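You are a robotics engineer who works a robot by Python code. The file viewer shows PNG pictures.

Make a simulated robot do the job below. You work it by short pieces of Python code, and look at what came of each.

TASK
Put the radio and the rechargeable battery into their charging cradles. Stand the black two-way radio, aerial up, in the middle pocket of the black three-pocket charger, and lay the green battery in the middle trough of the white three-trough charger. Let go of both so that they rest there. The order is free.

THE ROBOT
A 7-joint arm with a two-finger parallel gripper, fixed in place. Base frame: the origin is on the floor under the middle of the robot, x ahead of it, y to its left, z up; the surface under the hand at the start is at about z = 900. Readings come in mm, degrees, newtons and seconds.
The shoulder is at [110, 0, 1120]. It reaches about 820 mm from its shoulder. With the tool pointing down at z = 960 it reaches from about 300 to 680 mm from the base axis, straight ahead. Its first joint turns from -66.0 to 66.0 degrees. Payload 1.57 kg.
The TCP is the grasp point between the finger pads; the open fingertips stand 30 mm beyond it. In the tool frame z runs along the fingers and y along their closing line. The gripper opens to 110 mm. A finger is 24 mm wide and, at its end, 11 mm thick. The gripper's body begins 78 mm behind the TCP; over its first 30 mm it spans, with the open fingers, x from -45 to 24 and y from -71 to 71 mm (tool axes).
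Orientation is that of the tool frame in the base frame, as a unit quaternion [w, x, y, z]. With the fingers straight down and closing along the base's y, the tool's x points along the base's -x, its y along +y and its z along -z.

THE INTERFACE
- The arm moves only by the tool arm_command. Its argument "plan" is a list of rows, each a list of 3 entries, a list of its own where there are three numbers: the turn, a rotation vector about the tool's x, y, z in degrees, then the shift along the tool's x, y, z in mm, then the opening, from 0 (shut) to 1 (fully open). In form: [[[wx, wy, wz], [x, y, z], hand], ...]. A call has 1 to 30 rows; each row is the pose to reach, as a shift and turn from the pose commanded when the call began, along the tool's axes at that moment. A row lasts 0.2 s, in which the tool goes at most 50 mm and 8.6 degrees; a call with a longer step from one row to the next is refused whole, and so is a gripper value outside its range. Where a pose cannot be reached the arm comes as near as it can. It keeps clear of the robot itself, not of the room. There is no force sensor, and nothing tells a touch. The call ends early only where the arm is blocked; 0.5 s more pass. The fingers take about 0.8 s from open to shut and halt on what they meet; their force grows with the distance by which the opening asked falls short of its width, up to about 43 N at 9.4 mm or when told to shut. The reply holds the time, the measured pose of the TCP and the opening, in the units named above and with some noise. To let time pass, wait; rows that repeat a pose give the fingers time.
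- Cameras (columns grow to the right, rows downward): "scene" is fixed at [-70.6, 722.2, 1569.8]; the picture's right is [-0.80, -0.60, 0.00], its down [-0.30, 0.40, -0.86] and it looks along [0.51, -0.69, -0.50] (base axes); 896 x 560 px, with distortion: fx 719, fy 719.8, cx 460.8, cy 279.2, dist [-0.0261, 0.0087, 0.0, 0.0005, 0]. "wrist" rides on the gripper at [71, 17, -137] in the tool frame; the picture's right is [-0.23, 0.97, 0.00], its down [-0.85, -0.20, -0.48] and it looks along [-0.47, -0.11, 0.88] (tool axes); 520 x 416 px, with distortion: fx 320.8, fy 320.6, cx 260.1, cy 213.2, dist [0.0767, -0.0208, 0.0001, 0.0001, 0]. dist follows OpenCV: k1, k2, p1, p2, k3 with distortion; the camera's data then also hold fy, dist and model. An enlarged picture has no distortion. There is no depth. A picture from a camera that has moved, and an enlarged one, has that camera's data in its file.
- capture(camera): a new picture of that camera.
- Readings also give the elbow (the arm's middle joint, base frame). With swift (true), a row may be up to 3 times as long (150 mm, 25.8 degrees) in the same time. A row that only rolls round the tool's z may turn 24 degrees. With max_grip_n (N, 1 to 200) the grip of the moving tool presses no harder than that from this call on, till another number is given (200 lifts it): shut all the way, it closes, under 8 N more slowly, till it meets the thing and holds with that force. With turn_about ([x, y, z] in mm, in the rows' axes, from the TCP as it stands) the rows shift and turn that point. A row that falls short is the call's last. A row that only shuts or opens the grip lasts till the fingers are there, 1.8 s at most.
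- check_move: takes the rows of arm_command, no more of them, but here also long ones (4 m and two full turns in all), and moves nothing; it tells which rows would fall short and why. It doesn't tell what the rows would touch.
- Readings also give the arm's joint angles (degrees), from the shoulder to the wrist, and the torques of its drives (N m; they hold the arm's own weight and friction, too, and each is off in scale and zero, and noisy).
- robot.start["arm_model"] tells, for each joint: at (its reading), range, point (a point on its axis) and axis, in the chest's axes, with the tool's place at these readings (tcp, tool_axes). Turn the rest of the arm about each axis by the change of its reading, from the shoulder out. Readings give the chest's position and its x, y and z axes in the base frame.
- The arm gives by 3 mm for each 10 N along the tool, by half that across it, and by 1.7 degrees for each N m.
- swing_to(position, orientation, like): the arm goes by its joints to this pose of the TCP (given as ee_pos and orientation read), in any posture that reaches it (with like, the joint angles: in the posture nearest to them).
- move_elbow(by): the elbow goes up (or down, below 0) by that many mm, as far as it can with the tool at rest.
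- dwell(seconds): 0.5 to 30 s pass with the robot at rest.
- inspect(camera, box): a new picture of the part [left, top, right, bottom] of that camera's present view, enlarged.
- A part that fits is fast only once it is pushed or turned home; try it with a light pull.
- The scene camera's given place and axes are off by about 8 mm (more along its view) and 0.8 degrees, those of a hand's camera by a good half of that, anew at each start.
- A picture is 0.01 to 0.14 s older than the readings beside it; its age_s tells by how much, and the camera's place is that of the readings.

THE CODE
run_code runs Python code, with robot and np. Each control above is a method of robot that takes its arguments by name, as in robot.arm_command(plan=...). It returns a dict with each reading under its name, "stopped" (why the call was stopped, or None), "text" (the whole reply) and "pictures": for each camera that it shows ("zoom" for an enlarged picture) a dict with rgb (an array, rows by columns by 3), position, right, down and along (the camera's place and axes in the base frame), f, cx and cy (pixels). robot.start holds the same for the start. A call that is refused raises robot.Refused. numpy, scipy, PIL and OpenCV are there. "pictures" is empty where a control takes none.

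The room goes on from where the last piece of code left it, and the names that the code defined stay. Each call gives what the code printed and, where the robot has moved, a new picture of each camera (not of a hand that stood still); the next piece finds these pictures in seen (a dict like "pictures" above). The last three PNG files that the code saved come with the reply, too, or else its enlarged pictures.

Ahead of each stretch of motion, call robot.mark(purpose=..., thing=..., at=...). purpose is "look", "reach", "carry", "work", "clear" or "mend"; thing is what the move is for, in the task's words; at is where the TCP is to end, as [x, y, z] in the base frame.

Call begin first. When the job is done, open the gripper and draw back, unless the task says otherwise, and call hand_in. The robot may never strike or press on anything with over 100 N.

Request:
begin()

```text
The code runs in /workdir/runs/start0.
clock: 0.0
ee_pos: [325.1, 121.4, 1275.9]
orientation: [0.0, 0.0, 1.0, 0.0]
finger_gap: 110.2
joint angles: [-40.2, -3.9, 0.2, 87.1, 0.0, 96.8, 40.4]
joint torques: [-0.28, -4.84, -0.27, -2.46, -0.47, -0.06, -0.07]
elbow: [113.7, 0.8, 1455.7]
chest position: [110.4, 0.4, 1120.1]
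chest axes: [[1.0, 0.0, 0.0], [0.0, 1.0, 0.0], [0.0, 0.0, 1.0]]
at 0 s; pictures: scene, wrist
```

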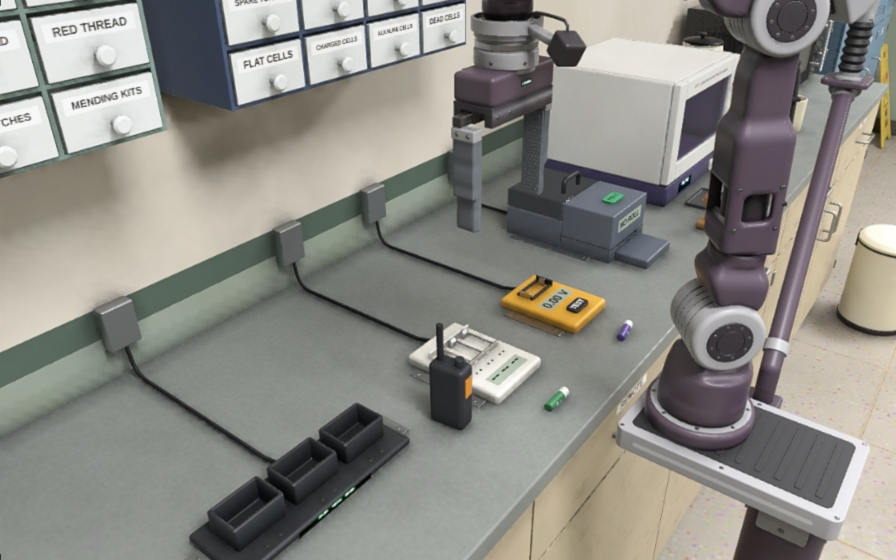

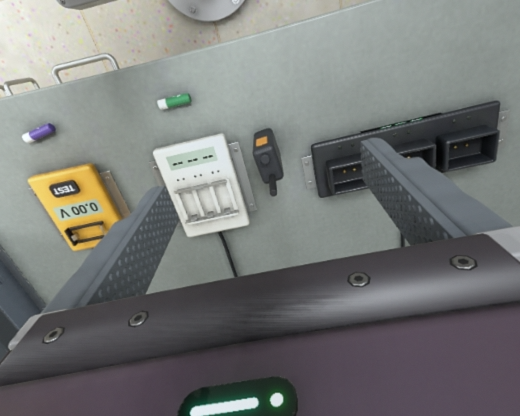

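```python
import json
print(robot.start.keys())
print(robot.start["arm_model"])
for k,p in robot.start["pictures"].items():
    print(k,{a:b for a,b in p.items() if a!='rgb'})
from PIL import Image
Z={}
def zoom(name,cam,box):
    r=robot.inspect(camera=cam,box=box)
    p=r["pictures"]["zoom"]
    Z[name]=p
    Image.fromarray(p['rgb']).save(name+'.png')
    print(name,p['rgb'].shape,{a:b for a,b in p.items() if a!='rgb'})
    return p
zoom('s_radio','scene',[390,310,590,440])
zoom('s_blk','scene',[180,390,420,560])
zoom('w_mid','wrist',[140,80,310,250])
```

```text
dict_keys(['stopped', 'text', 'clock', 'ee_pos', 'orientation', 'finger_gap', 'joint angles', 'joint torques', 'elbow', 'chest position', 'chest axes', 'pictures', 'arm_model'])
{'at': [-40.24, -3.88, 0.15, 87.06, 0.0, 96.78, 40.37], 'range': [[-64.0, 64.0], [-84.0, 118.0], [-147.0, 147.0], [2.0, 147.0], [-164.0, 164.0], [-115.0, 115.0], [-172.0, 172.0]], 'point': [[0.0, 0.0, -114.0], [0.0, 0.0, 0.0], [-5.2, -4.4, 100.7], [3.1, 2.7, 337.5], [59.6, 50.8, 373.4], [214.9, 122.1, 393.1], [215.0, 122.1, 329.1]], 'axis': [[0.0, 0.0, -1.0], [-0.646, 0.7634, 0.0], [-0.0516, -0.0437, 0.9977], [-0.648, 0.7617, -0.0002], [0.7563, 0.6434, 0.1187], [-0.648, 0.7617, -0.0002], [0.0007, 0.0003, -1.0]], 'slides': [False, False, False, False, False, False, False], 'tcp': [215.1, 122.1, 156.1], 'tool_axes': [[-1.0, -0.0003, -0.0007], [-0.0003, 1.0, 0.0003], [0.0007, 0.0003, -1.0]]}
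scene {'position': array([ -70.6,  722.2, 1569.8]), 'right': array([-0.803, -0.596,  0.   ]), 'down': array([-0.3005,  0.4049, -0.8636]), 'along': array([ 0.5147, -0.6935, -0.5042]), 'f': 719.0, 'cx': 460.8, 'cy': 279.2, 'fy': 719.8, 'dist': array([-0.0261,  0.0087,  0.    ,  0.0005,  0.    ]), 'model': 'radial', 'age_s': 0.067}
wrist {'position': array([ 253.8,  138.7, 1413.2]), 'right': array([0.227 , 0.9739, 0.0014]), 'down': array([ 0.8543, -0.1998,  0.4797]), 'along': array([ 0.4675, -0.1077, -0.8775]), 'f': 320.8, 'cx': 260.1, 'cy': 213.2, 'fy': 320.6, 'dist': array([ 0.0767, -0.0208,  0.0001,  0.0001,  0.    ]), 'model': 'radial', 'age_s': 0.035}
s_radio (563, 896, 3) {'position': array([ -70.6,  722.2, 1569.8]), 'right': array([-0.803, -0.596,  0.   ]), 'down': array([-0.3005,  0.4049, -0.8636]), 'along': array([ 0.5147, -0.6935, -0.5042]), 'f': 3111.0, 'cx': 321.4, 'cy': -133.2, 'age_s': 0.067}
s_blk (563, 896, 3) {'position': array([ -70.6,  722.2, 1569.8]), 'right': array([-0.803, -0.596,  0.   ]), 'down': array([-0.3005,  0.4049, -0.8636]), 'along': array([ 0.5147, -0.6935, -0.5042]), 'f': 2355.1, 'cx': 978.5, 'cy': -362.8, 'age_s': 0.067}
w_mid (417, 520, 3) {'position': array([ 253.8,  138.7, 1413.2]), 'right': array([0.227 , 0.9739, 0.0014]), 'down': array([ 0.8543, -0.1998,  0.4797]), 'along': array([ 0.4675, -0.1077, -0.8775]), 'f': 795.3, 'cx': 345.5, 'cy': 326.1, 'age_s': 0.035}
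at 0 s; pictures: s_radio.png, s_blk.png, w_mid.png
```

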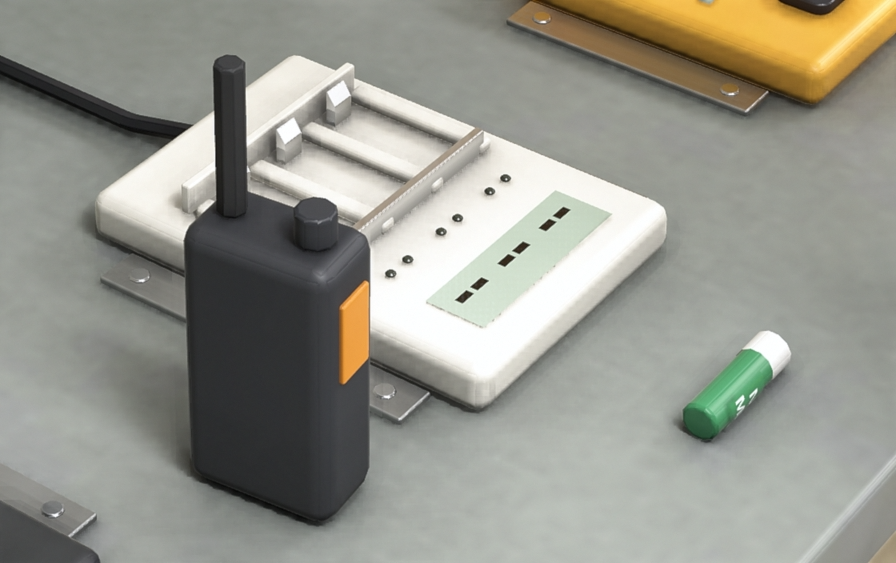

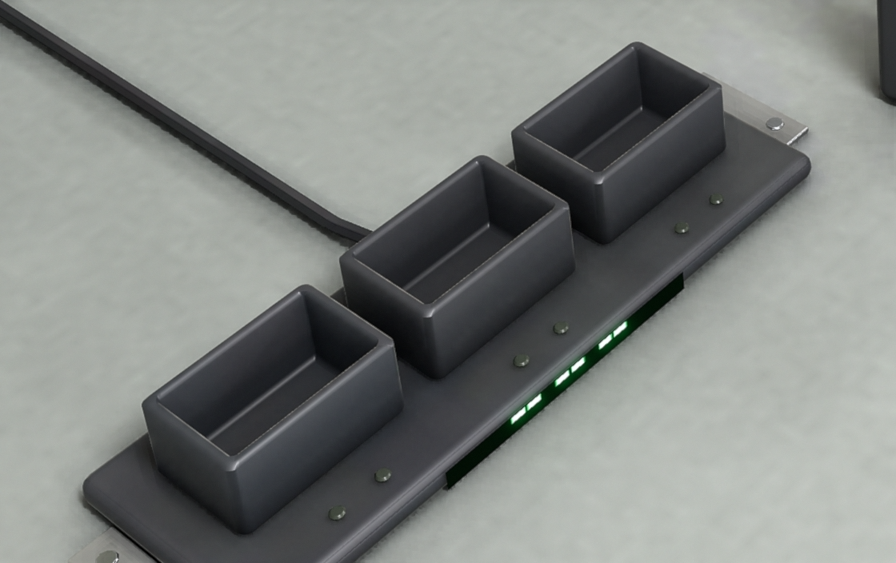

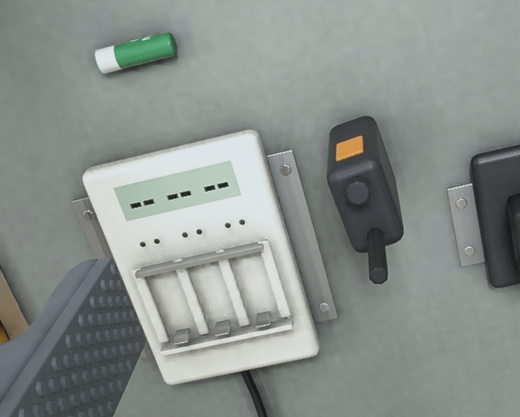

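```python
zoom('w_blk','wrist',[295,85,510,215])
zoom('w_white','wrist',[160,165,247,235])
zoom('s_white','scene',[420,315,520,385])
```

```text
w_blk (417, 520, 3) {'position': array([ 253.8,  138.7, 1413.2]), 'right': array([0.227 , 0.9739, 0.0014]), 'down': array([ 0.8543, -0.1998,  0.4797]), 'along': array([ 0.4675, -0.1077, -0.8775]), 'f': 807.8, 'cx': -86.9, 'cy': 365.9, 'age_s': 0.035}
w_white (417, 520, 3) {'position': array([ 253.8,  138.7, 1413.2]), 'right': array([0.227 , 0.9739, 0.0014]), 'down': array([ 0.8543, -0.1998,  0.4797]), 'along': array([ 0.4675, -0.1077, -0.8775]), 'f': 1914.2, 'cx': 595.4, 'cy': 287.2, 'age_s': 0.035}
s_white (563, 896, 3) {'position': array([ -70.6,  722.2, 1569.8]), 'right': array([-0.803, -0.596,  0.   ]), 'down': array([-0.3005,  0.4049, -0.8636]), 'along': array([ 0.5147, -0.6935, -0.5042]), 'f': 5788.2, 'cx': 374.1, 'cy': -288.1, 'age_s': 0.067}
at 0 s; pictures: w_blk.png, w_white.png, s_white.png
```

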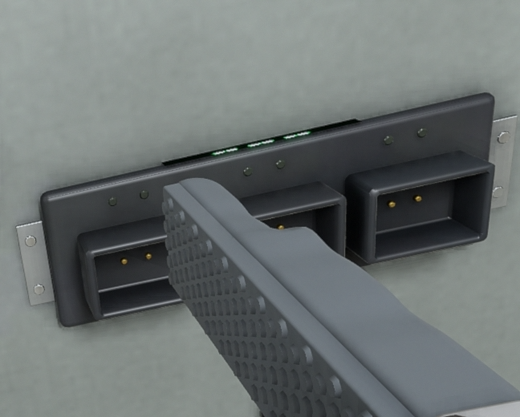

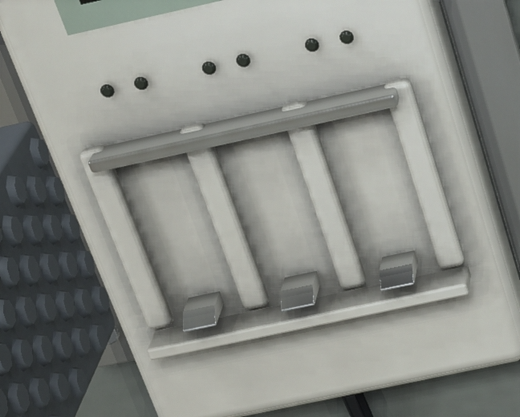

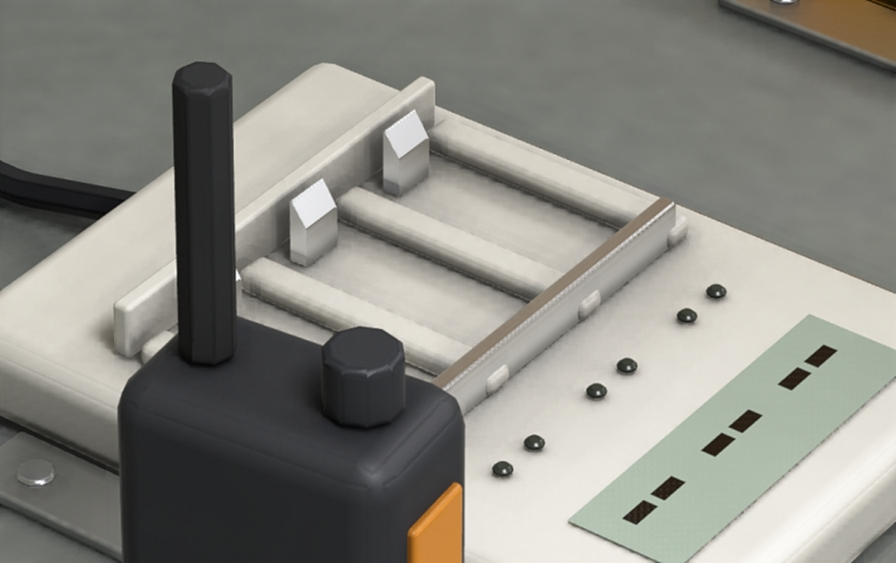

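```python
zoom('w_bat','wrist',[140,72,215,132])
zoom('s_bat','scene',[520,375,600,425])
zoom('w_radio','wrist',[225,120,315,200])
```

```text
w_bat (417, 520, 3) {'position': array([ 253.8,  138.7, 1413.2]), 'right': array([0.227 , 0.9739, 0.0014]), 'down': array([ 0.8543, -0.1998,  0.4797]), 'along': array([ 0.4675, -0.1077, -0.8775]), 'f': 2255.7, 'cx': 832.5, 'cy': 979.8, 'age_s': 0.035}
s_bat (563, 896, 3) {'position': array([ -70.6,  722.2, 1569.8]), 'right': array([-0.803, -0.596,  0.   ]), 'down': array([-0.3005,  0.4049, -0.8636]), 'along': array([ 0.5147, -0.6935, -0.5042]), 'f': 8031.1, 'cx': -661.4, 'cy': -1068.1, 'age_s': 0.067}
w_radio (417, 520, 3) {'position': array([ 253.8,  138.7, 1413.2]), 'right': array([0.227 , 0.9739, 0.0014]), 'down': array([ 0.8543, -0.1998,  0.4797]), 'along': array([ 0.4675, -0.1077, -0.8775]), 'f': 1683.8, 'cx': 208.2, 'cy': 486.4, 'age_s': 0.035}
at 0 s; pictures: w_bat.png, s_bat.png, w_radio.png
```

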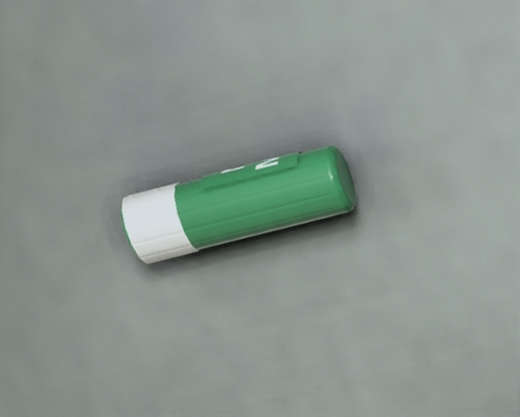

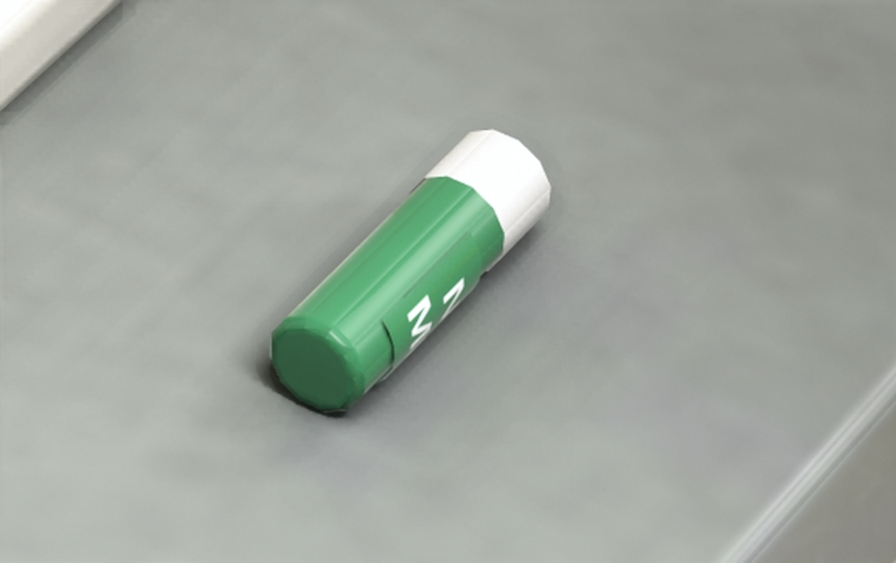

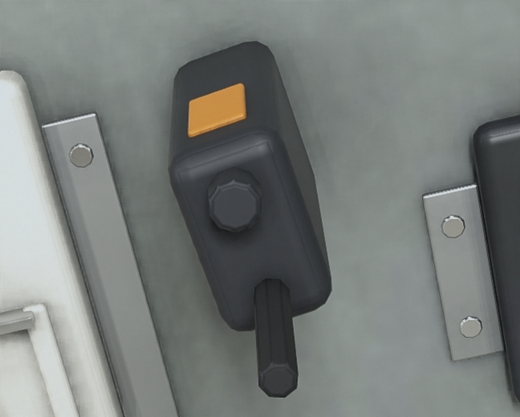

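```python
import cv2
from scipy.spatial.transform import Rotation as Rot
from scipy.optimize import least_squares
np.set_printoptions(precision=2,suppress=True,linewidth=150)
def ray(p,uv):
    u,v=uv
    if 'dist' in p and p.get('dist') is not None:
        K=np.array([[p['f'],0,p['cx']],[0,p.get('fy',p['f']),p['cy']],[0,0,1]])
        x,y=cv2.undistortPoints(np.array([[[u,v]]],float),K,np.array(p['dist'],float))[0,0]
    else:
        x,y=(u-p['cx'])/p['f'],(v-p['cy'])/p['f']
    d=x*np.array(p['right'])+y*np.array(p['down'])+np.array(p['along'])
    return np.array(p['position'],float),d/np.linalg.norm(d)
def onz(p,uv,z):
    o,d=ray(p,uv); return o+d*(z-o[2])/d[2]
def tri(obs):
    A=np.zeros((3,3));b=np.zeros(3);R=[]
    for p,uv in obs:
        o,d=ray(p,uv);M=np.eye(3)-np.outer(d,d);A+=M;b+=M@o;R.append((o,M))
    X=np.linalg.solve(A,b)
    return X,[np.linalg.norm(M@(X-o)) for o,M in R]
def proj(p,X):
    X=np.atleast_2d(X)-p['position']
    x=X@p['right']/(X@p['along']);y=X@p['down']/(X@p['along'])
    if 'dist' in p and p.get('dist') is not None:
        k1,k2,p1,p2,k3=p['dist'];r2=x*x+y*y;s=1+k1*r2+k2*r2*r2
        x,y=x*s+2*p1*x*y+p2*(r2+2*x*x),y*s+p1*(r2+2*y*y)+2*p2*x*y
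    return np.c_[p['f']*x+p['cx'],p.get('fy',p['f'])*y+p['cy']]
C={}
for i,(a,b) in enumerate(zip([(502,468),(534,442),(596,390),(626,365),(686,315),(716,291)],[(346,37),(311,45),(243,60),(209,68),(141,83),(107,90)])):
    C['wl%d'%i]=[('s_white',a),('w_white',b)]
for i,(a,b) in enumerate(zip([(716,200),(682,229),(561,328),(521,360),(383,476),(337,513)],[(112,202),(144,194),(247,172),(280,164),(388,140),(421,132)])):
    C['bl%d'%i]=[('s_blk',a),('w_blk',b)]
C['scr1']=[('s_radio',(384,391)),('w_radio',(81,155))]
C['scr2']=[('s_radio',(139,275)),('w_mid',(324,307))]
C['scr3']=[('s_radio',(52,510)),('w_radio',(453,226))]
C['scr4']=[('s_blk',(107,558)),('w_blk',(505,138))]
C['ant']=[('s_white',(203,75)),('w_radio',(278,380))]
C['knob']=[('s_white',(363,347)),('w_radio',(234,205))]
C['batg']=[('s_bat',(312,371)),('w_bat',(347,178))]
for k,v in C.items():
    X,e=tri([(Z[n],uv) for n,uv in v]);print(k,X,np.array(e))
```

```text
wl0 [423.02  25.61 911.48] [5.06 5.06]
wl1 [423.18  15.27 911.02] [5.13 5.13]
wl2 [423.12  -4.72 910.91] [5.21 5.21]
wl3 [423.35 -14.94 910.49] [5.27 5.27]
wl4 [423.43 -35.3  910.07] [5.32 5.32]
wl5 [423.37 -45.55 909.73] [5.35 5.35]
bl0 [431.94 226.81 905.54] [4.27 4.27]
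bl1 [431.15 247.22 906.37] [4.17 4.17]
bl2 [431.89 311.87 906.65] [3.85 3.85]
bl3 [431.51 332.07 907.47] [3.49 3.49]
bl4 [431.6  397.33 907.49] [3.36 3.36]
bl5 [431.63 417.11 907.53] [2.88 2.88]
scr1 [399.81  61.06 894.6 ] [4.84 4.84]
scr2 [504.78  62.07 896.53] [5.01 5.01]
scr3 [449.34 172.12 896.55] [4.5 4.5]
scr4 [459.38 474.57 911.25] [10.85 10.85]
ant [ 419.02  115.33 1049.15] [4.27 4.27]
knob [ 389.59  111.8  1005.15] [4.19 4.19]
batg [306.25  14.46 894.65] [5.04 5.04]
at 0 s; pictures: none, as the robot has not moved
```

```python
print({k:v for k,v in robot.start.items() if k not in('pictures','text','arm_model')})
zoom('s_fing','scene',[420,110,580,240])
zoom('w_fR','wrist',[335,125,422,195])
zoom('w_fL','wrist',[115,175,202,245])
```

```text
{'stopped': None, 'clock': 0.0, 'ee_pos': [325.1, 121.4, 1275.9], 'orientation': [0.0, 0.0, 1.0, 0.0], 'finger_gap': 110.2, 'joint angles': [-40.2, -3.9, 0.2, 87.1, 0.0, 96.8, 40.4], 'joint torques': [-0.28, -4.84, -0.27, -2.46, -0.47, -0.06, -0.07], 'elbow': [113.7, 0.8, 1455.7], 'chest position': [110.4, 0.4, 1120.1], 'chest axes': [[1.0, 0.0, 0.0], [0.0, 1.0, 0.0], [0.0, 0.0, 1.0]]}
s_fing (563, 896, 3) {'position': array([ -70.6,  722.2, 1569.8]), 'right': array([-0.8, -0.6,  0. ]), 'down': array([-0.3 ,  0.4 , -0.86]), 'along': array([ 0.51, -0.69, -0.5 ]), 'f': 3111.0, 'cx': 278.0, 'cy': 732.7, 'age_s': 0.067}
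w_fR (417, 520, 3) {'position': array([ 253.8,  138.7, 1413.2]), 'right': array([0.23, 0.97, 0.  ]), 'down': array([ 0.85, -0.2 ,  0.48]), 'along': array([ 0.47, -0.11, -0.88]), 'f': 1925.2, 'cx': -440.1, 'cy': 524.8, 'age_s': 0.035}
w_fL (417, 520, 3) {'position': array([ 253.8,  138.7, 1413.2]), 'right': array([0.23, 0.97, 0.  ]), 'down': array([ 0.85, -0.2 ,  0.48]), 'along': array([ 0.47, -0.11, -0.88]), 'f': 1916.4, 'cx': 860.1, 'cy': 227.5, 'age_s': 0.035}
at 0 s; pictures: s_fing.png, w_fR.png, w_fL.png
```

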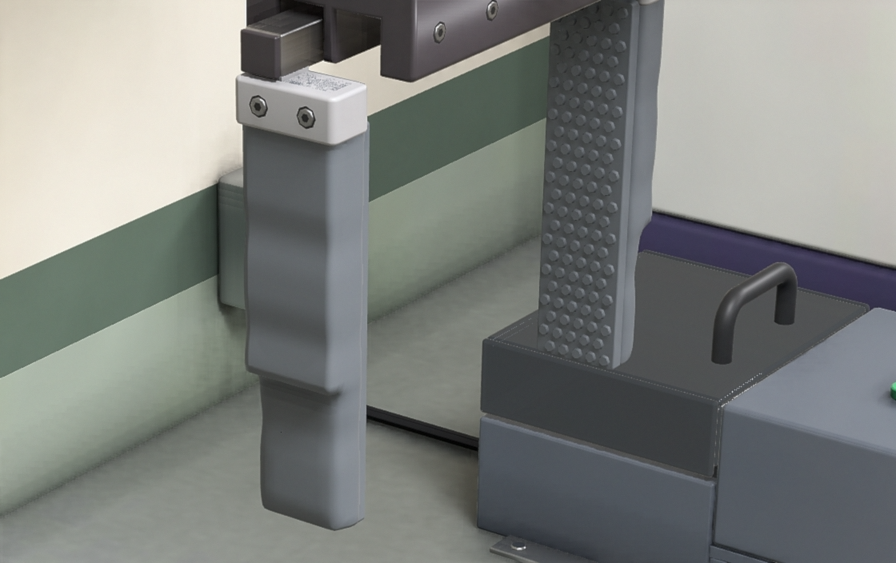

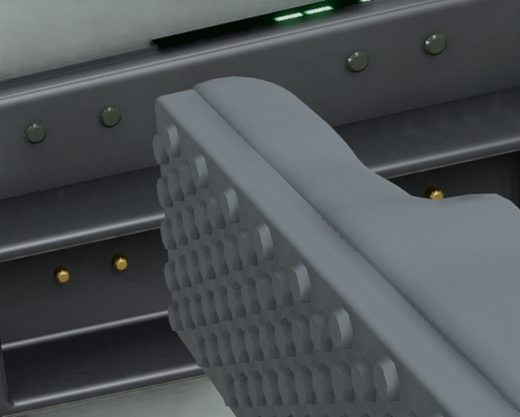

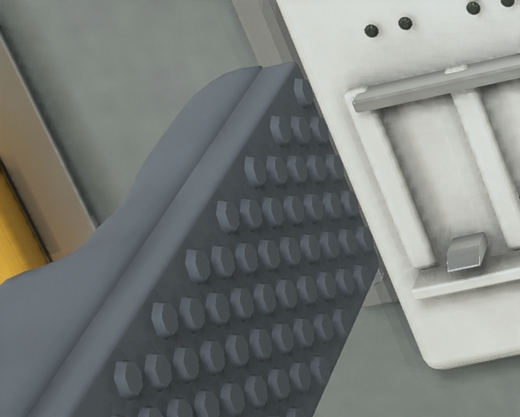

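```python
def Rq(q): return Rot.from_quat([q[1],q[2],q[3],q[0]]).as_matrix()
P0=np.array(robot.start['ee_pos']);R0=Rq(robot.start['orientation'])
for nm in ['s_fing','w_fR','w_fL']:
    for y in (55.1,-55.1,66.1,-66.1):
        print(nm,y,[proj(Z[nm],P0+R0@np.array([x,y,30]))[0].round(0).tolist() for x in (12,-12)])
def Ryaw(a): return Rot.from_euler('z',a,degrees=True).as_matrix()@np.diag([-1.,1,-1])
def row(Pc,Rc,P,R,h):
    return [Rot.from_matrix(Rc.T@R).as_rotvec(degrees=True).round(3).tolist(),(Rc.T@(np.array(P,float)-Pc)).round(2).tolist(),float(h)]
r=robot.check_move(plan=[row(P0,R0,[306,-8,1020],Ryaw(90),.4),row(P0,R0,[306,-8,930],Ryaw(90),.4),row(P0,R0,[296,-8,930],Ryaw(90),.4)])
print(r['text'])
for nm,uvs in [('w_bat',[(128,229),(350,178)]),('s_bat',[(312,371),(510,172)])]:
    print(nm,[onz(Z[nm],uv,905) for uv in uvs])
```

```text
s_fing 55.1 [[350.0, 495.0], [269.0, 469.0]]
s_fing -55.1 [[594.0, 347.0], [517.0, 326.0]]
s_fing 66.1 [[323.0, 511.0], [242.0, 485.0]]
s_fing -66.1 [[616.0, 334.0], [539.0, 313.0]]
w_fR 55.1 [[125.0, 105.0], [148.0, 348.0]]
w_fR -55.1 [[-1045.0, 365.0], [-956.0, 578.0]]
w_fR 66.1 [[251.0, 77.0], [266.0, 324.0]]
w_fR -66.1 [[-1153.0, 389.0], [-1058.0, 600.0]]
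w_fL 55.1 [[1423.0, -190.0], [1445.0, 52.0]]
w_fL -55.1 [[258.0, 68.0], [347.0, 281.0]]
w_fL 66.1 [[1548.0, -218.0], [1563.0, 27.0]]
w_fL -66.1 [[150.0, 92.0], [245.0, 302.0]]
every row is in reach
w_bat [array([308.78, -30.45, 905.  ]), array([309.68,  19.93, 905.  ])]
s_bat [array([296.15,  22.86, 905.  ]), array([295.58, -26.39, 905.  ])]
at 0 s; pictures: scene, wrist
```

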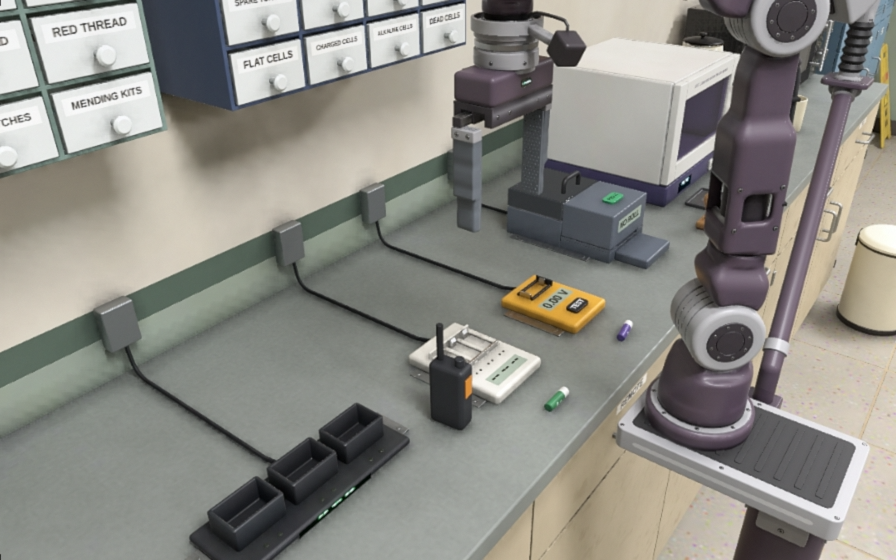

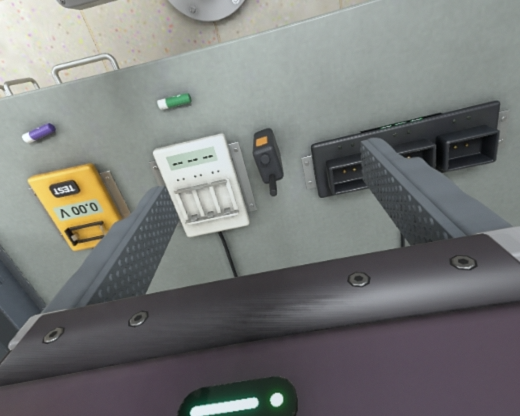

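```python
def qz(name,cam,box):
    r=robot.inspect(camera=cam,box=box); Z[name]=r["pictures"]["zoom"]; return Z[name]
qz('w_pR','wrist',[425,95,512,165]);qz('w_pL','wrist',[295,135,382,205]);qz('w_disp','wrist',[145,128,240,204]);qz('w_met','wrist',[20,155,140,255]);qz('w_wlow','wrist',[190,170,277,240])
Z['w0']=robot.start['pictures']['wrist'];Z['s0']=robot.start['pictures']['scene']
from scipy.spatial.transform import Slerp
CMD={'P':P0.copy(),'R':R0.copy(),'h':1.0}
LOG=[]
def send(poses,**kw):
    rows=[row(CMD['P'],CMD['R'],P,R,h) for P,R,h in poses]
    r=robot.arm_command(plan=rows,**kw)
    CMD['P'],CMD['R'],CMD['h']=np.array(poses[-1][0],float),poses[-1][1],poses[-1][2]
    LOG.append(r)
    dR=Rot.from_matrix(Rq(r['orientation'])@CMD['R'].T).as_rotvec(degrees=True)
    print('stopped',r['stopped'],'pos',r['ee_pos'],'err',np.array(r['ee_pos'])-CMD['P'],'rot err',dR,'gap',r['finger_gap'],'t',r['clock'])
    print(' joints',r['joint angles'],'tq',r['joint torques'])
    return r
def ease(n,a=0.25):
    t=(np.arange(n)+.5)/n; v=np.minimum(1,np.minimum(t,1-t)/a); v=np.sin(v*np.pi/2); s=np.cumsum(v); return s/s[-1]
def line(P,R,h,n,frm=None):
    Pa,Ra,ha=frm or (CMD['P'],CMD['R'],CMD['h'])
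    rv=Rot.from_matrix(R@Ra.T).as_rotvec()
    return [(Pa+(np.array(P,float)-Pa)*s,Rot.from_rotvec(rv*s).as_matrix()@Ra,float(np.clip(ha+(h-ha)*s,0,1))) for s in ease(n)]
robot.mark(purpose='reach',thing='green battery',at=[308,-5,985])
r=send(line([308,-5,985],Ryaw(90),0.4,14))
```

```text
stopped None pos [307.3, -4.3, 985.2] err [-0.7  0.7  0.2] rot err [ 0.16 -0.32  0.16] gap 44.4 t 3.7
 joints [-37.3, 14.6, -30.8, 146.8, 20.8, 21.7, -102.2] tq [-0.31, -5.22, -0.91, -1.0, -0.24, -0.05, 0.0]
at 4 s; pictures: scene, wrist, 018_zoom.png, 019_zoom.png, 020_zoom.png
```

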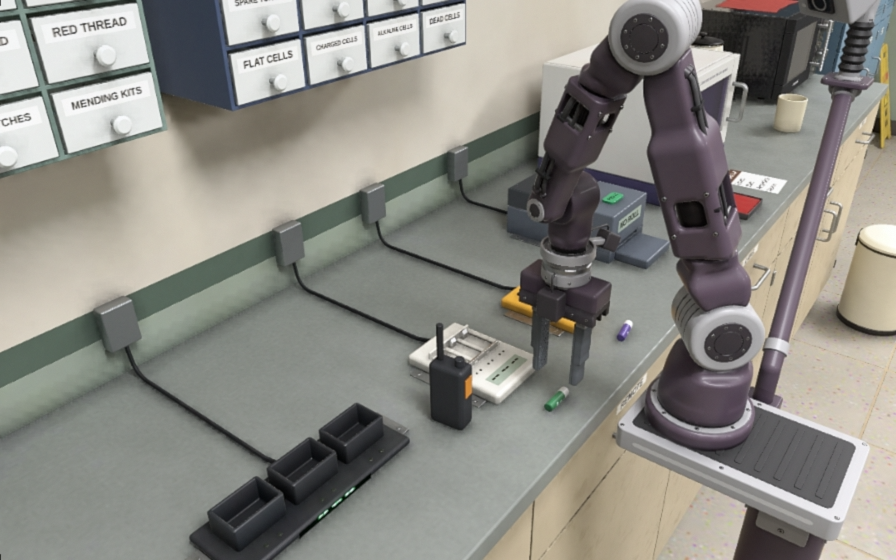

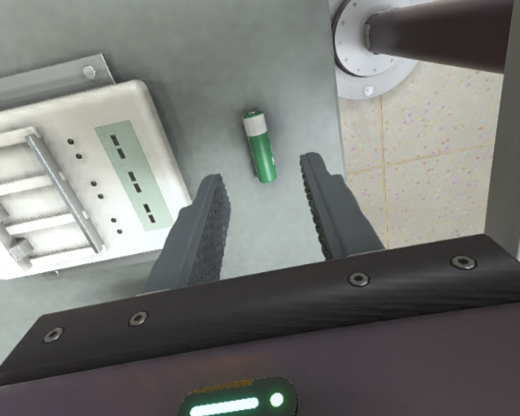

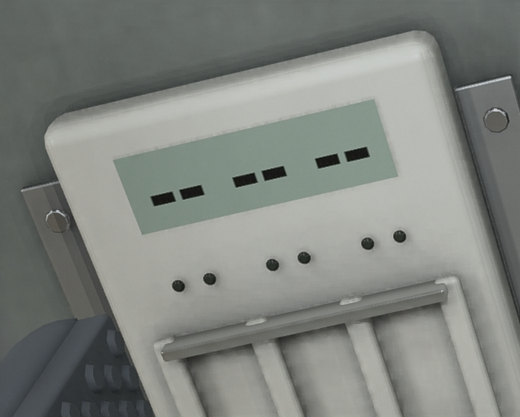

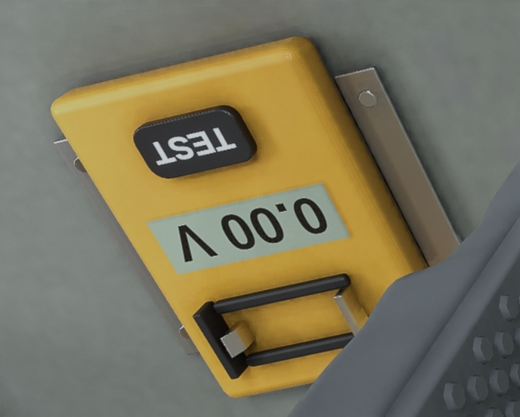

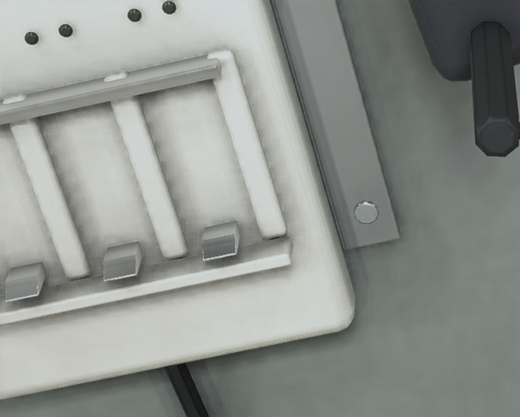

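```python
Z['w1']=seen['wrist'];Z['s1']=seen['scene']
POSE={'0':(P0,R0),'1':(np.array(r['ee_pos']),Rq(r['orientation']))}
zoom('b_bat','wrist',[200,100,325,200]);zoom('b_led','wrist',[50,115,190,245]);zoom('b_tr','wrist',[0,120,150,290])
```

```text
b_bat (417, 520, 3) {'position': array([ 291.6,  -75.5, 1123.5]), 'right': array([-0.97,  0.23, -0.  ]), 'down': array([0.2 , 0.85, 0.48]), 'along': array([ 0.11,  0.47, -0.88]), 'f': 1338.0, 'cx': 250.0, 'cy': 470.2, 'age_s': 0.047}
b_led (417, 520, 3) {'position': array([ 291.6,  -75.5, 1123.5]), 'right': array([-0.97,  0.23, -0.  ]), 'down': array([0.2 , 0.85, 0.48]), 'along': array([ 0.11,  0.47, -0.88]), 'f': 1038.2, 'cx': 702.8, 'cy': 314.7, 'age_s': 0.047}
b_tr (417, 520, 3) {'position': array([ 291.6,  -75.5, 1123.5]), 'right': array([-0.97,  0.23, -0.  ]), 'down': array([0.2 , 0.85, 0.48]), 'along': array([ 0.11,  0.47, -0.88]), 'f': 797.6, 'cx': 647.4, 'cy': 228.5, 'age_s': 0.047}
at 4 s; pictures: b_bat.png, b_led.png, b_tr.png
```

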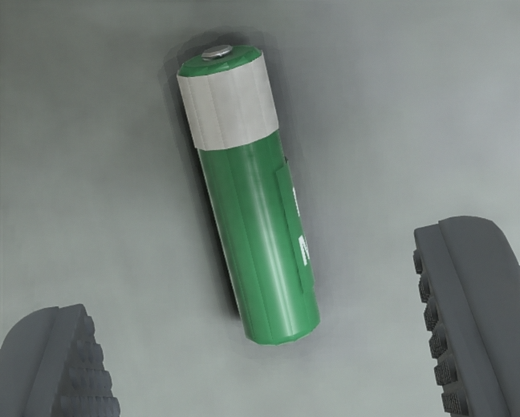

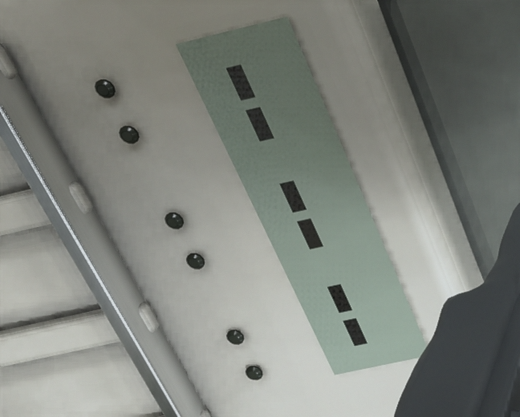

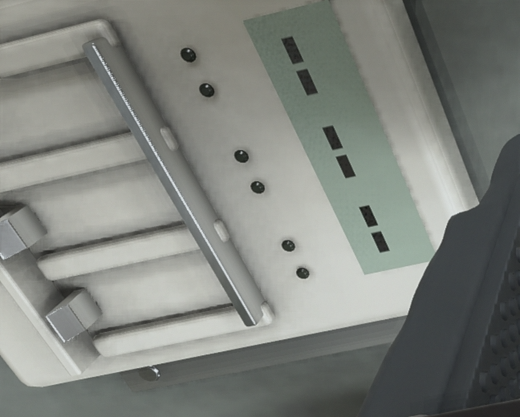

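```python
zoom('s1_f','scene',[490,330,640,425]);zoom('b_scr','wrist',[50,40,150,120]);zoom('b_fing','wrist',[185,140,345,250])
```

```text
s1_f (563, 896, 3) {'position': array([ -70.6,  722.2, 1569.8]), 'right': array([-0.8, -0.6,  0. ]), 'down': array([-0.3 ,  0.4 , -0.86]), 'along': array([ 0.51, -0.69, -0.5 ]), 'f': 4252.5, 'cx': -169.5, 'cy': -300.4, 'age_s': 0.112}
b_scr (417, 520, 3) {'position': array([ 291.6,  -75.5, 1123.5]), 'right': array([-0.97,  0.23, -0.  ]), 'down': array([0.2 , 0.85, 0.48]), 'along': array([ 0.11,  0.47, -0.88]), 'f': 1704.5, 'cx': 1086.0, 'cy': 897.2, 'age_s': 0.047}
b_fing (417, 520, 3) {'position': array([ 291.6,  -75.5, 1123.5]), 'right': array([-0.97,  0.23, -0.  ]), 'down': array([0.2 , 0.85, 0.48]), 'along': array([ 0.11,  0.47, -0.88]), 'f': 1048.1, 'cx': 244.2, 'cy': 267.6, 'age_s': 0.047}
at 4 s; pictures: s1_f.png, b_scr.png, b_fing.png
```

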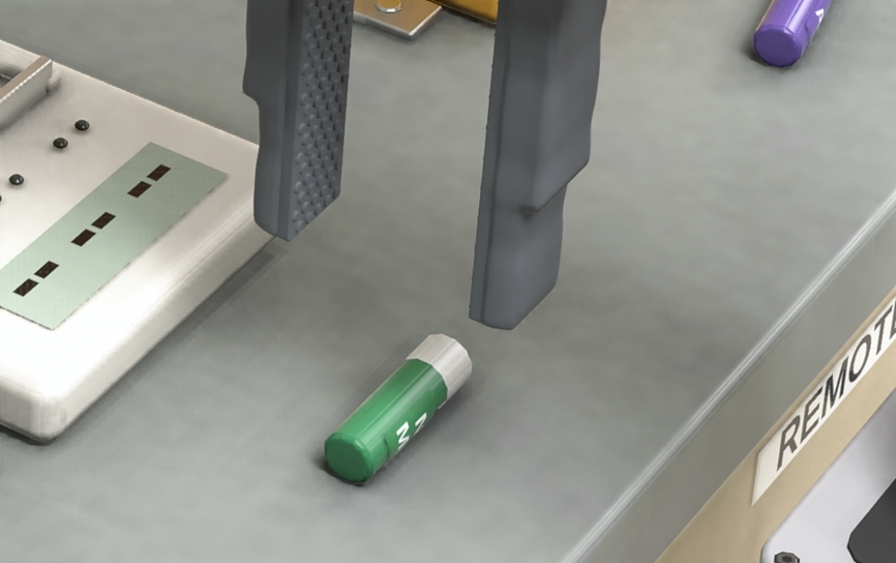

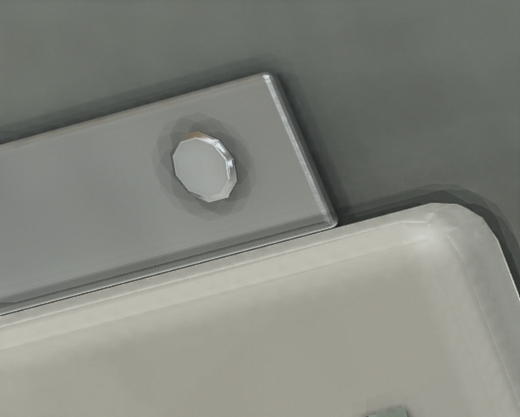

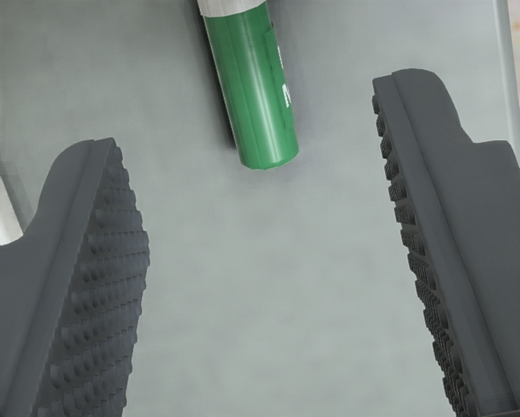

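```python
def blob(nm,uv,rad):
    g=Z[nm]['rgb'].astype(float).mean(2);u,v=int(round(uv[0])),int(round(uv[1]))
    u0,v0=max(u-rad,0),max(v-rad,0)
    w=g[v0:v+rad+1,u0:u+rad+1]; th=(np.percentile(w,85)+np.percentile(w,3))/2
    n,lab=cv2.connectedComponents((w<th).astype(np.uint8))
    ys,xs=np.nonzero(lab>0);i=np.argmin((xs-(u-u0))**2+(ys-(v-v0))**2);m=lab==lab[ys[i],xs[i]]
    ys,xs=np.nonzero(m);h=cv2.convexHull(np.c_[xs,ys].astype(np.int32));M=cv2.moments(h)
    return (M['m10']/M['m00']+u0,M['m01']/M['m00']+v0)
for i,uv in enumerate([(254,372),(235,336),(195,260),(174,220),(129,134),(105,88)]): C['wl%d'%i].append(('b_led',uv))
for i,(a,b,c) in enumerate(zip([(640,512),(668,488),(718,444),(745,421),(794,378),(821,356)],[(357,154),(327,161),(274,173),(245,179),(191,192),(162,199)],[(355,332),(340,298),(310,234),(292,196),(260,124),(240,82)])):
    C['wd%d'%i]=[('s_white',a),('w_disp',b),('b_led',c)]
for k in list(C):
    if k[:2] in('wl','wd'): C[k]=[(n,blob(n,uv,20 if k[1]=='d' else 15)) for n,uv in C[k]]
C['scr5']=[('w_disp',(56,220)),('b_scr',(203,168))]
C['scr2']=[('s_white',(36,471)),('w_wlow',(366,212))]
C.pop('scr4');C.pop('batg')
def view(nm): return 's' if nm[0]=='s' else {'w':'0','b':'1'}.get(nm[0],nm[0])
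GAP={'0':110.2,'1':44.4}
# finger corners: picture, pose, sign x, sign y, uv, sigma mm
FO=[('w_fR','0',1,1,(158,98),.3),('w_fR','0',-1,1,(172,330),.8),('w_fL','0',1,-1,(295,63),.3),('w_fL','0',-1,-1,(381,268),.8),
    ('s_fing','0',1,-1,(611,368),.6),('s_fing','0',-1,-1,(538,348),.6),('s_fing','0',1,1,(364,520),.6),
    ('b_bat','1',1,1,(415,230),.3),('b_bat','1',1,-1,(82,304),.3),
    ('s1_f','1',-1,-1,(288,241),.6),('s1_f','1',1,-1,(339,196),.6),('s1_f','1',-1,1,(470,318),.6)]
def corr(p,v,x):
    q=dict(p);Rc=np.c_[p['right'],p['down'],p['along']];U,_,Vt=np.linalg.svd(Rc);Rc=U@Vt
    d=x['s'] if v=='s' else x['w']
    pos=np.array(p['position'])+Rc@d[:3];Rc=Rc@Rot.from_rotvec(d[3:],degrees=True).as_matrix()
    if v!='s' and v in x:
        Pp=POSE[v][0];dR=Rot.from_rotvec(x[v][3:],degrees=True).as_matrix()
        pos=Pp+dR@(pos-Pp)+x[v][:3];Rc=dR@Rc
    q['position']=pos;q['right'],q['down'],q['along']=Rc.T
    return q
def tpose(v,x):
    return POSE[v][0]+x[v][:3],Rot.from_rotvec(x[v][3:],degrees=True).as_matrix()@POSE[v][1]
def BA(verbose=True,sp=0.3,sr=0.1):
    global X,PTS,SOL
    keys=list(C);vs=list(POSE)
    x0=np.r_[np.zeros(12+6*len(vs)),[12,1,30],np.concatenate([tri([(Z[n],uv) for n,uv in C[k]])[0] for k in keys])]
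    def un(z):
        x={'s':z[:6],'w':z[6:12]}
        for i,v in enumerate(vs):x[v]=z[12+6*i:18+6*i]
        o=12+6*len(vs);x['f']=z[o:o+3]
        return x,dict(zip(keys,z[o+3:].reshape(-1,3)))
    names=set([n for k in keys for n,_ in C[k]]+[f[0] for f in FO])
    def res(z,lab=None):
        x,pts=un(z);cam={n:corr(Z[n],view(n),x) for n in names};out=[]
        for k in keys:
            for n,uv in C[k]:
                c=cam[n];dist=(pts[k]-c['position'])@c['along'];e=(proj(c,pts[k])[0]-uv)/c['f']*dist
                s=max(0.15,1.0*dist/c['f'])*(1 if k[:2] in('wl','wd') else 1.6)
                out+=list(e/s)
                if lab is not None: lab.append((k,n,e))
        for n,v,sx,sy,uv,s in FO:
            Pp,Rp=tpose(v,x);Q=Pp+Rp@np.array([sx*x['f'][0],sy*(GAP[v]/2+x['f'][1]),x['f'][2]])
            c=cam[n];dist=(Q-c['position'])@c['along'];e=(proj(c,Q)[0]-uv)/c['f']*dist;out+=list(e/s)
            if lab is not None: lab.append(('F%d%d'%(sx,sy),n,e))
        out+=list(x['s']/[6,6,9,.6,.6,.6])+list(x['w']/[3,3,4,.4,.4,.4])
        for v in vs: out+=list(x[v]/([sp]*3+[sr]*3))
        out+=list((x['f']-[11.5,1,30])/[.7,.7,.7])
        # level rows
        for pre in('wl','wd','bl'):
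            zs=np.array([pts[k][2] for k in keys if k[:2]==pre]);out+=list((zs-zs.mean())/0.1)
        zs=np.array([pts[k][2] for k in keys if k[:3]=='scr']);out+=list((zs-zs.mean())/0.3)
        return np.array(out)
    SOL=least_squares(res,x0,loss='soft_l1');X,PTS=un(SOL.x)
    cov=np.linalg.inv(SOL.jac.T@SOL.jac);sd,sp_=un(np.sqrt(np.diag(cov)))
    print('cost',SOL.cost)
    for k in X:print(k,X[k],'+-',sd[k])
    if verbose:
        for k in PTS:print(k,PTS[k],sp_[k])
        lab=[];res(SOL.x,lab)
        for k,n,e in lab:
            if np.abs(e).max()>.45 or k[0]=='F':print('  res',k,n,e)
def cz(n): return corr(Z[n],view(n),X)
BA()
```

```text
cost 23.6318319638925
s [ 0.74  2.12  1.74  0.61 -0.38  0.18] +- [2.86 2.72 3.05 0.17 0.18 0.18]
w [-0.89  0.12 -2.64 -0.25 -0.3   0.28] +- [0.72 0.68 1.34 0.15 0.17 0.19]
0 [ 0.01 -0.06  0.04 -0.02 -0.02  0.  ] +- [0.29 0.3  0.3  0.1  0.1  0.09]
1 [-0.01  0.06 -0.04  0.    0.03 -0.01] +- [0.29 0.3  0.3  0.1  0.11 0.09]
f [11.47  1.28 30.04] +- [0.26 0.33 0.69]
wl0 [426.13  24.95 919.33] [0.6  0.61 1.03]
wl1 [426.11  14.96 919.32] [0.6  0.61 1.03]
wl2 [426.01  -5.   919.32] [0.61 0.61 1.03]
wl3 [425.97 -14.97 919.32] [0.62 0.61 1.04]
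wl4 [425.87 -34.94 919.33] [0.64 0.63 1.04]
wl5 [425.83 -44.95 919.32] [0.66 0.64 1.04]
bl0 [436.09 224.67 911.31] [1.23 1.04 1.35]
bl1 [435.71 244.79 911.31] [1.26 1.06 1.35]
bl2 [436.54 309.4  911.31] [1.42 1.16 1.35]
bl3 [436.69 329.44 911.32] [1.48 1.21 1.35]
bl4 [436.64 394.74 911.31] [1.66 1.35 1.35]
bl5 [436.9  414.57 911.31] [1.74 1.41 1.35]
scr1 [403.04  60.28 902.92] [0.73 0.7  1.23]
scr2 [509.11  59.72 902.95] [1.   0.98 1.24]
scr3 [453.44 170.04 902.87] [1.01 0.88 1.24]
ant [ 422.32  113.85 1054.43] [0.7  0.64 1.01]
knob [ 392.74  110.67 1011.41] [0.68 0.61 1.05]
wd0 [398.71  20.23 919.25] [0.55 0.54 0.99]
wd1 [398.68  11.27 919.25] [0.55 0.54 0.99]
wd2 [398.61  -5.16 919.25] [0.56 0.54 1.  ]
wd3 [398.58 -14.14 919.24] [0.57 0.54 1.  ]
wd4 [398.49 -30.69 919.25] [0.59 0.56 1.  ]
wd5 [398.46 -39.68 919.24] [0.6  0.57 1.  ]
scr5 [402.35 -79.72 902.96] [0.75 0.66 1.25]
  res F11 w_fR [-0.66  0.22]
  res F-11 w_fR [0.02 0.01]
  res F1-1 w_fL [-1.89  0.86]
  res F-1-1 w_fL [-2.17  0.31]
  res F1-1 s_fing [0.25 0.04]
  res F-1-1 s_fing [0.03 0.05]
  res F11 s_fing [-0.41 -0.08]
  res F11 b_bat [ 1.13 -0.8 ]
  res F1-1 b_bat [ 0.26 -0.2 ]
  res F-1-1 s1_f [1.52 0.54]
  res F1-1 s1_f [1.21 0.23]
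  res F-11 s1_f [-0.3  -0.28]
at 4 s; pictures: none, as the robot has not moved
```

```python
for n,v,sx,sy,uv,s in FO:
    for c in (Z[n],cz(n)):
        o,d=ray(c,uv);Pp,Rp=POSE[v];o=Rp.T@(o-Pp);d=Rp.T@d
        print(n,sx,sy,o+d*(30-o[2])/d[2],end='   ')
    print()
for v,n in(('0','w0'),('1','w1'),('0','w_fR'),('1','b_bat')):
    Pp,Rp=POSE[v];p=Z[n];print(Rp.T@(p['position']-Pp),(Rp.T@np.c_[p['right'],p['down'],p['along']]).T.round(4).tolist())
print(r['orientation'])
zoom('b_fR','wrist',[275,135,362,205]);zoom('b_fL','wrist',[170,155,257,225]);zoom('s1_f2','scene',[520,335,600,392])
```

```text
w_fR 1 1 [11.99 57.99 30.  ]   w_fR 1 1 [11.53 56.97 30.  ]   
w_fR -1 1 [-10.62  57.46  30.  ]   w_fR -1 1 [-11.46  56.3   30.  ]   
w_fL 1 -1 [ 11.73 -51.46  30.  ]   w_fL 1 -1 [ 11.88 -54.27  30.  ]   
w_fL -1 -1 [-11.38 -51.22  30.  ]   w_fL -1 -1 [-11.68 -54.23  30.  ]   
s_fing 1 -1 [ 22.76 -46.07  30.  ]   s_fing 1 -1 [ 11.17 -56.42  30.  ]   
s_fing -1 -1 [  0.62 -45.83  30.  ]   s_fing -1 -1 [-11.61 -56.59  30.  ]   
s_fing 1 1 [22.4  64.07 30.  ]   s_fing 1 1 [11.93 56.28 30.  ]   
b_bat 1 1 [11.18 23.67 30.  ]   b_bat 1 1 [10.88 22.27 30.  ]   
b_bat 1 -1 [ 11.33 -21.64  30.  ]   b_bat 1 -1 [ 11.31 -23.76  30.  ]   
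s1_f -1 -1 [-19.93 -12.25  30.  ]   s1_f -1 -1 [-11.77 -25.09  30.  ]   
s1_f 1 -1 [  2.42 -11.57  30.  ]   s1_f 1 -1 [ 10.9  -24.57  30.  ]   
s1_f -1 1 [-19.56  36.13  30.  ]   s1_f -1 1 [-11.82  24.01  30.  ]   
[  71.3   17.3 -137.3] [[-0.227, 0.9739, -0.0014], [-0.8543, -0.1998, -0.4797], [-0.4675, -0.1077, 0.8775]]
[  70.76   15.12 -138.59] [[-0.2298, 0.9732, -0.0027], [-0.8546, -0.203, -0.4779], [-0.4657, -0.1076, 0.8783]]
[  71.3   17.3 -137.3] [[-0.227, 0.9739, -0.0014], [-0.8543, -0.1998, -0.4797], [-0.4675, -0.1077, 0.8775]]
[  70.76   15.12 -138.59] [[-0.2298, 0.9732, -0.0027], [-0.8546, -0.203, -0.4779], [-0.4657, -0.1076, 0.8783]]
[-0.003, 0.708, -0.706, 0.001]
b_fR (417, 520, 3) {'position': array([ 291.6,  -75.5, 1123.5]), 'right': array([-0.97,  0.23, -0.  ]), 'down': array([0.2 , 0.85, 0.48]), 'along': array([ 0.11,  0.47, -0.88]), 'f': 1918.6, 'cx': -86.9, 'cy': 465.7, 'age_s': 0.047}
b_fL (417, 520, 3) {'position': array([ 291.6,  -75.5, 1123.5]), 'right': array([-0.97,  0.23, -0.  ]), 'down': array([0.2 , 0.85, 0.48]), 'along': array([ 0.11,  0.47, -0.88]), 'f': 1914.2, 'cx': 536.2, 'cy': 346.6, 'age_s': 0.047}
s1_f2 (563, 896, 3) {'position': array([ -70.6,  722.2, 1569.8]), 'right': array([-0.8, -0.6,  0. ]), 'down': array([-0.3 ,  0.4 , -0.86]), 'along': array([ 0.51, -0.69, -0.5 ]), 'f': 7099.8, 'cx': -532.3, 'cy': -551.0, 'age_s': 0.112}
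at 4 s; pictures: b_fR.png, b_fL.png, s1_f2.png
```

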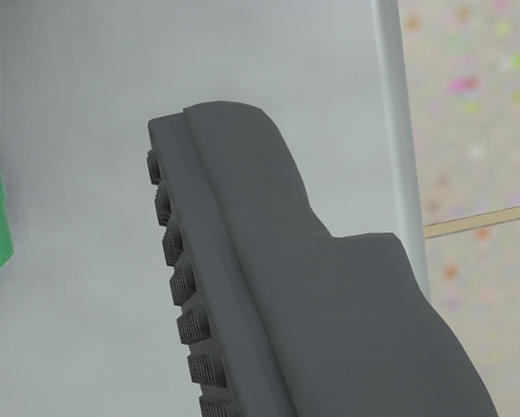

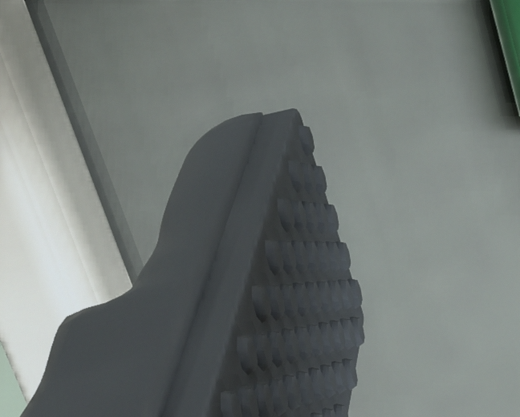

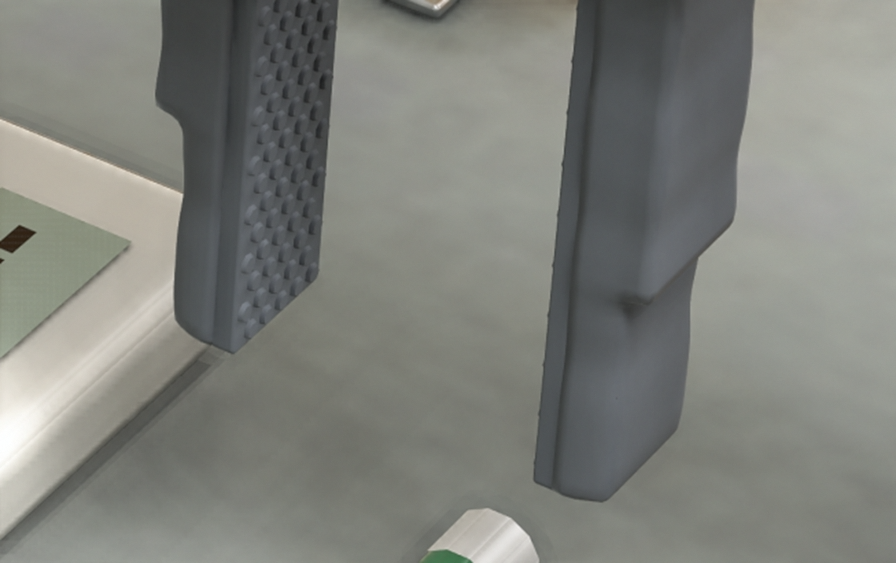

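```python
def orth(M):
    U,_,Vt=np.linalg.svd(M);return U@Vt
p=Z['w0'];MR=R0.T@orth(np.c_[p['right'],p['down'],p['along']]);MP=R0.T@(p['position']-P0)
def toolpose(p):
    R=orth(np.c_[p['right'],p['down'],p['along']])@MR.T
    return p['position']-R@MP,R
for n in('w1','b_bat','b_fR','b_fing'):
    Pp,Rp=toolpose(Z[n]);print(n,Pp,Rot.from_matrix(Rp@CMD['R'].T).as_rotvec(degrees=True))
c=robot.capture(camera='wrist');print(c['text'])
POSE['1']=toolpose(Z['b_bat'])
FO=[f for f in FO if f[0] not in('b_bat','s1_f')]+[('b_fR','1',1,1,(148,120),.3),('b_fL','1',1,-1,(298,108),.3),('s1_f2','1',-1,-1,(233,353),.5),('s1_f2','1',1,-1,(317,277),.5),('s1_f2','1',-1,1,(534,482),.5)]
BA()
```

```text
w1 [309.45  -4.04 986.35] [ 0.07 -0.23 -0.  ]
b_bat [309.45  -4.04 986.35] [ 0.07 -0.23 -0.  ]
b_fR [309.45  -4.04 986.35] [ 0.07 -0.23 -0.  ]
b_fing [309.45  -4.04 986.35] [ 0.07 -0.23 -0.  ]
taken
cost 10.399890285090086
s [ 1.92  3.5   5.25  0.74 -0.47  0.2 ] +- [2.4  2.66 2.94 0.17 0.15 0.16]
w [-2.82  0.53 -3.53 -0.31 -0.08  0.17] +- [0.53 0.65 1.24 0.15 0.14 0.15]
0 [ 0.08 -0.02  0.03 -0.02 -0.02  0.01] +- [0.31 0.29 0.3  0.09 0.1  0.09]
1 [-0.08  0.02 -0.02 -0.    0.01 -0.  ] +- [0.31 0.29 0.3  0.1  0.1  0.09]
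f [11.58  0.87 30.03] +- [0.24 0.28 0.69]
wl0 [426.75  24.92 920.89] [0.55 0.53 1.02]
wl1 [426.75  14.96 920.88] [0.55 0.53 1.02]
wl2 [426.71  -4.96 920.89] [0.55 0.53 1.02]
wl3 [426.69 -14.9  920.88] [0.56 0.54 1.02]
wl4 [426.64 -34.82 920.89] [0.58 0.55 1.02]
wl5 [426.62 -44.8  920.89] [0.59 0.56 1.02]
bl0 [435.65 224.61 913.92] [1.16 1.   1.36]
bl1 [435.2  244.67 913.93] [1.16 0.98 1.36]
bl2 [435.85 309.04 913.93] [1.28 1.08 1.36]
bl3 [435.95 328.99 913.93] [1.32 1.12 1.36]
bl4 [435.71 394.02 913.93] [1.45 1.26 1.36]
bl5 [435.9  413.77 913.93] [1.51 1.31 1.36]
scr1 [403.5   60.32 904.89] [0.7  0.67 1.22]
scr2 [509.24  59.92 904.97] [0.94 0.86 1.22]
scr3 [453.45 169.94 904.88] [0.93 0.78 1.22]
ant [ 422.78  113.38 1055.15] [0.66 0.58 1.01]
knob [ 393.26  110.24 1012.33] [0.66 0.6  1.06]
wd0 [399.46  20.15 920.74] [0.5  0.48 0.98]
wd1 [399.44  11.21 920.73] [0.5  0.48 0.98]
wd2 [399.42  -5.19 920.74] [0.51 0.48 0.98]
wd3 [399.41 -14.16 920.73] [0.51 0.49 0.98]
wd4 [399.37 -30.67 920.73] [0.52 0.5  0.98]
wd5 [399.36 -39.63 920.73] [0.53 0.51 0.98]
scr5 [403.16 -79.47 904.94] [0.67 0.6  1.23]
  res F11 w_fR [-0.07 -0.06]
  res F-11 w_fR [ 0.52 -0.19]
  res F1-1 w_fL [-0.11  0.01]
  res F-1-1 w_fL [-0.41 -0.43]
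  res F1-1 s_fing [0.36 0.21]
  res F-1-1 s_fing [-0.13  0.18]
  res F11 s_fing [-0.21 -0.18]
  res F11 b_fR [0.19 0.03]
  res F1-1 b_fL [-0.28  0.13]
  res F-1-1 s1_f2 [0.57 0.49]
  res F1-1 s1_f2 [0.66 0.18]
  res F-11 s1_f2 [-1.5  -0.67]
at 4 s; pictures: none, as the robot has not moved
```

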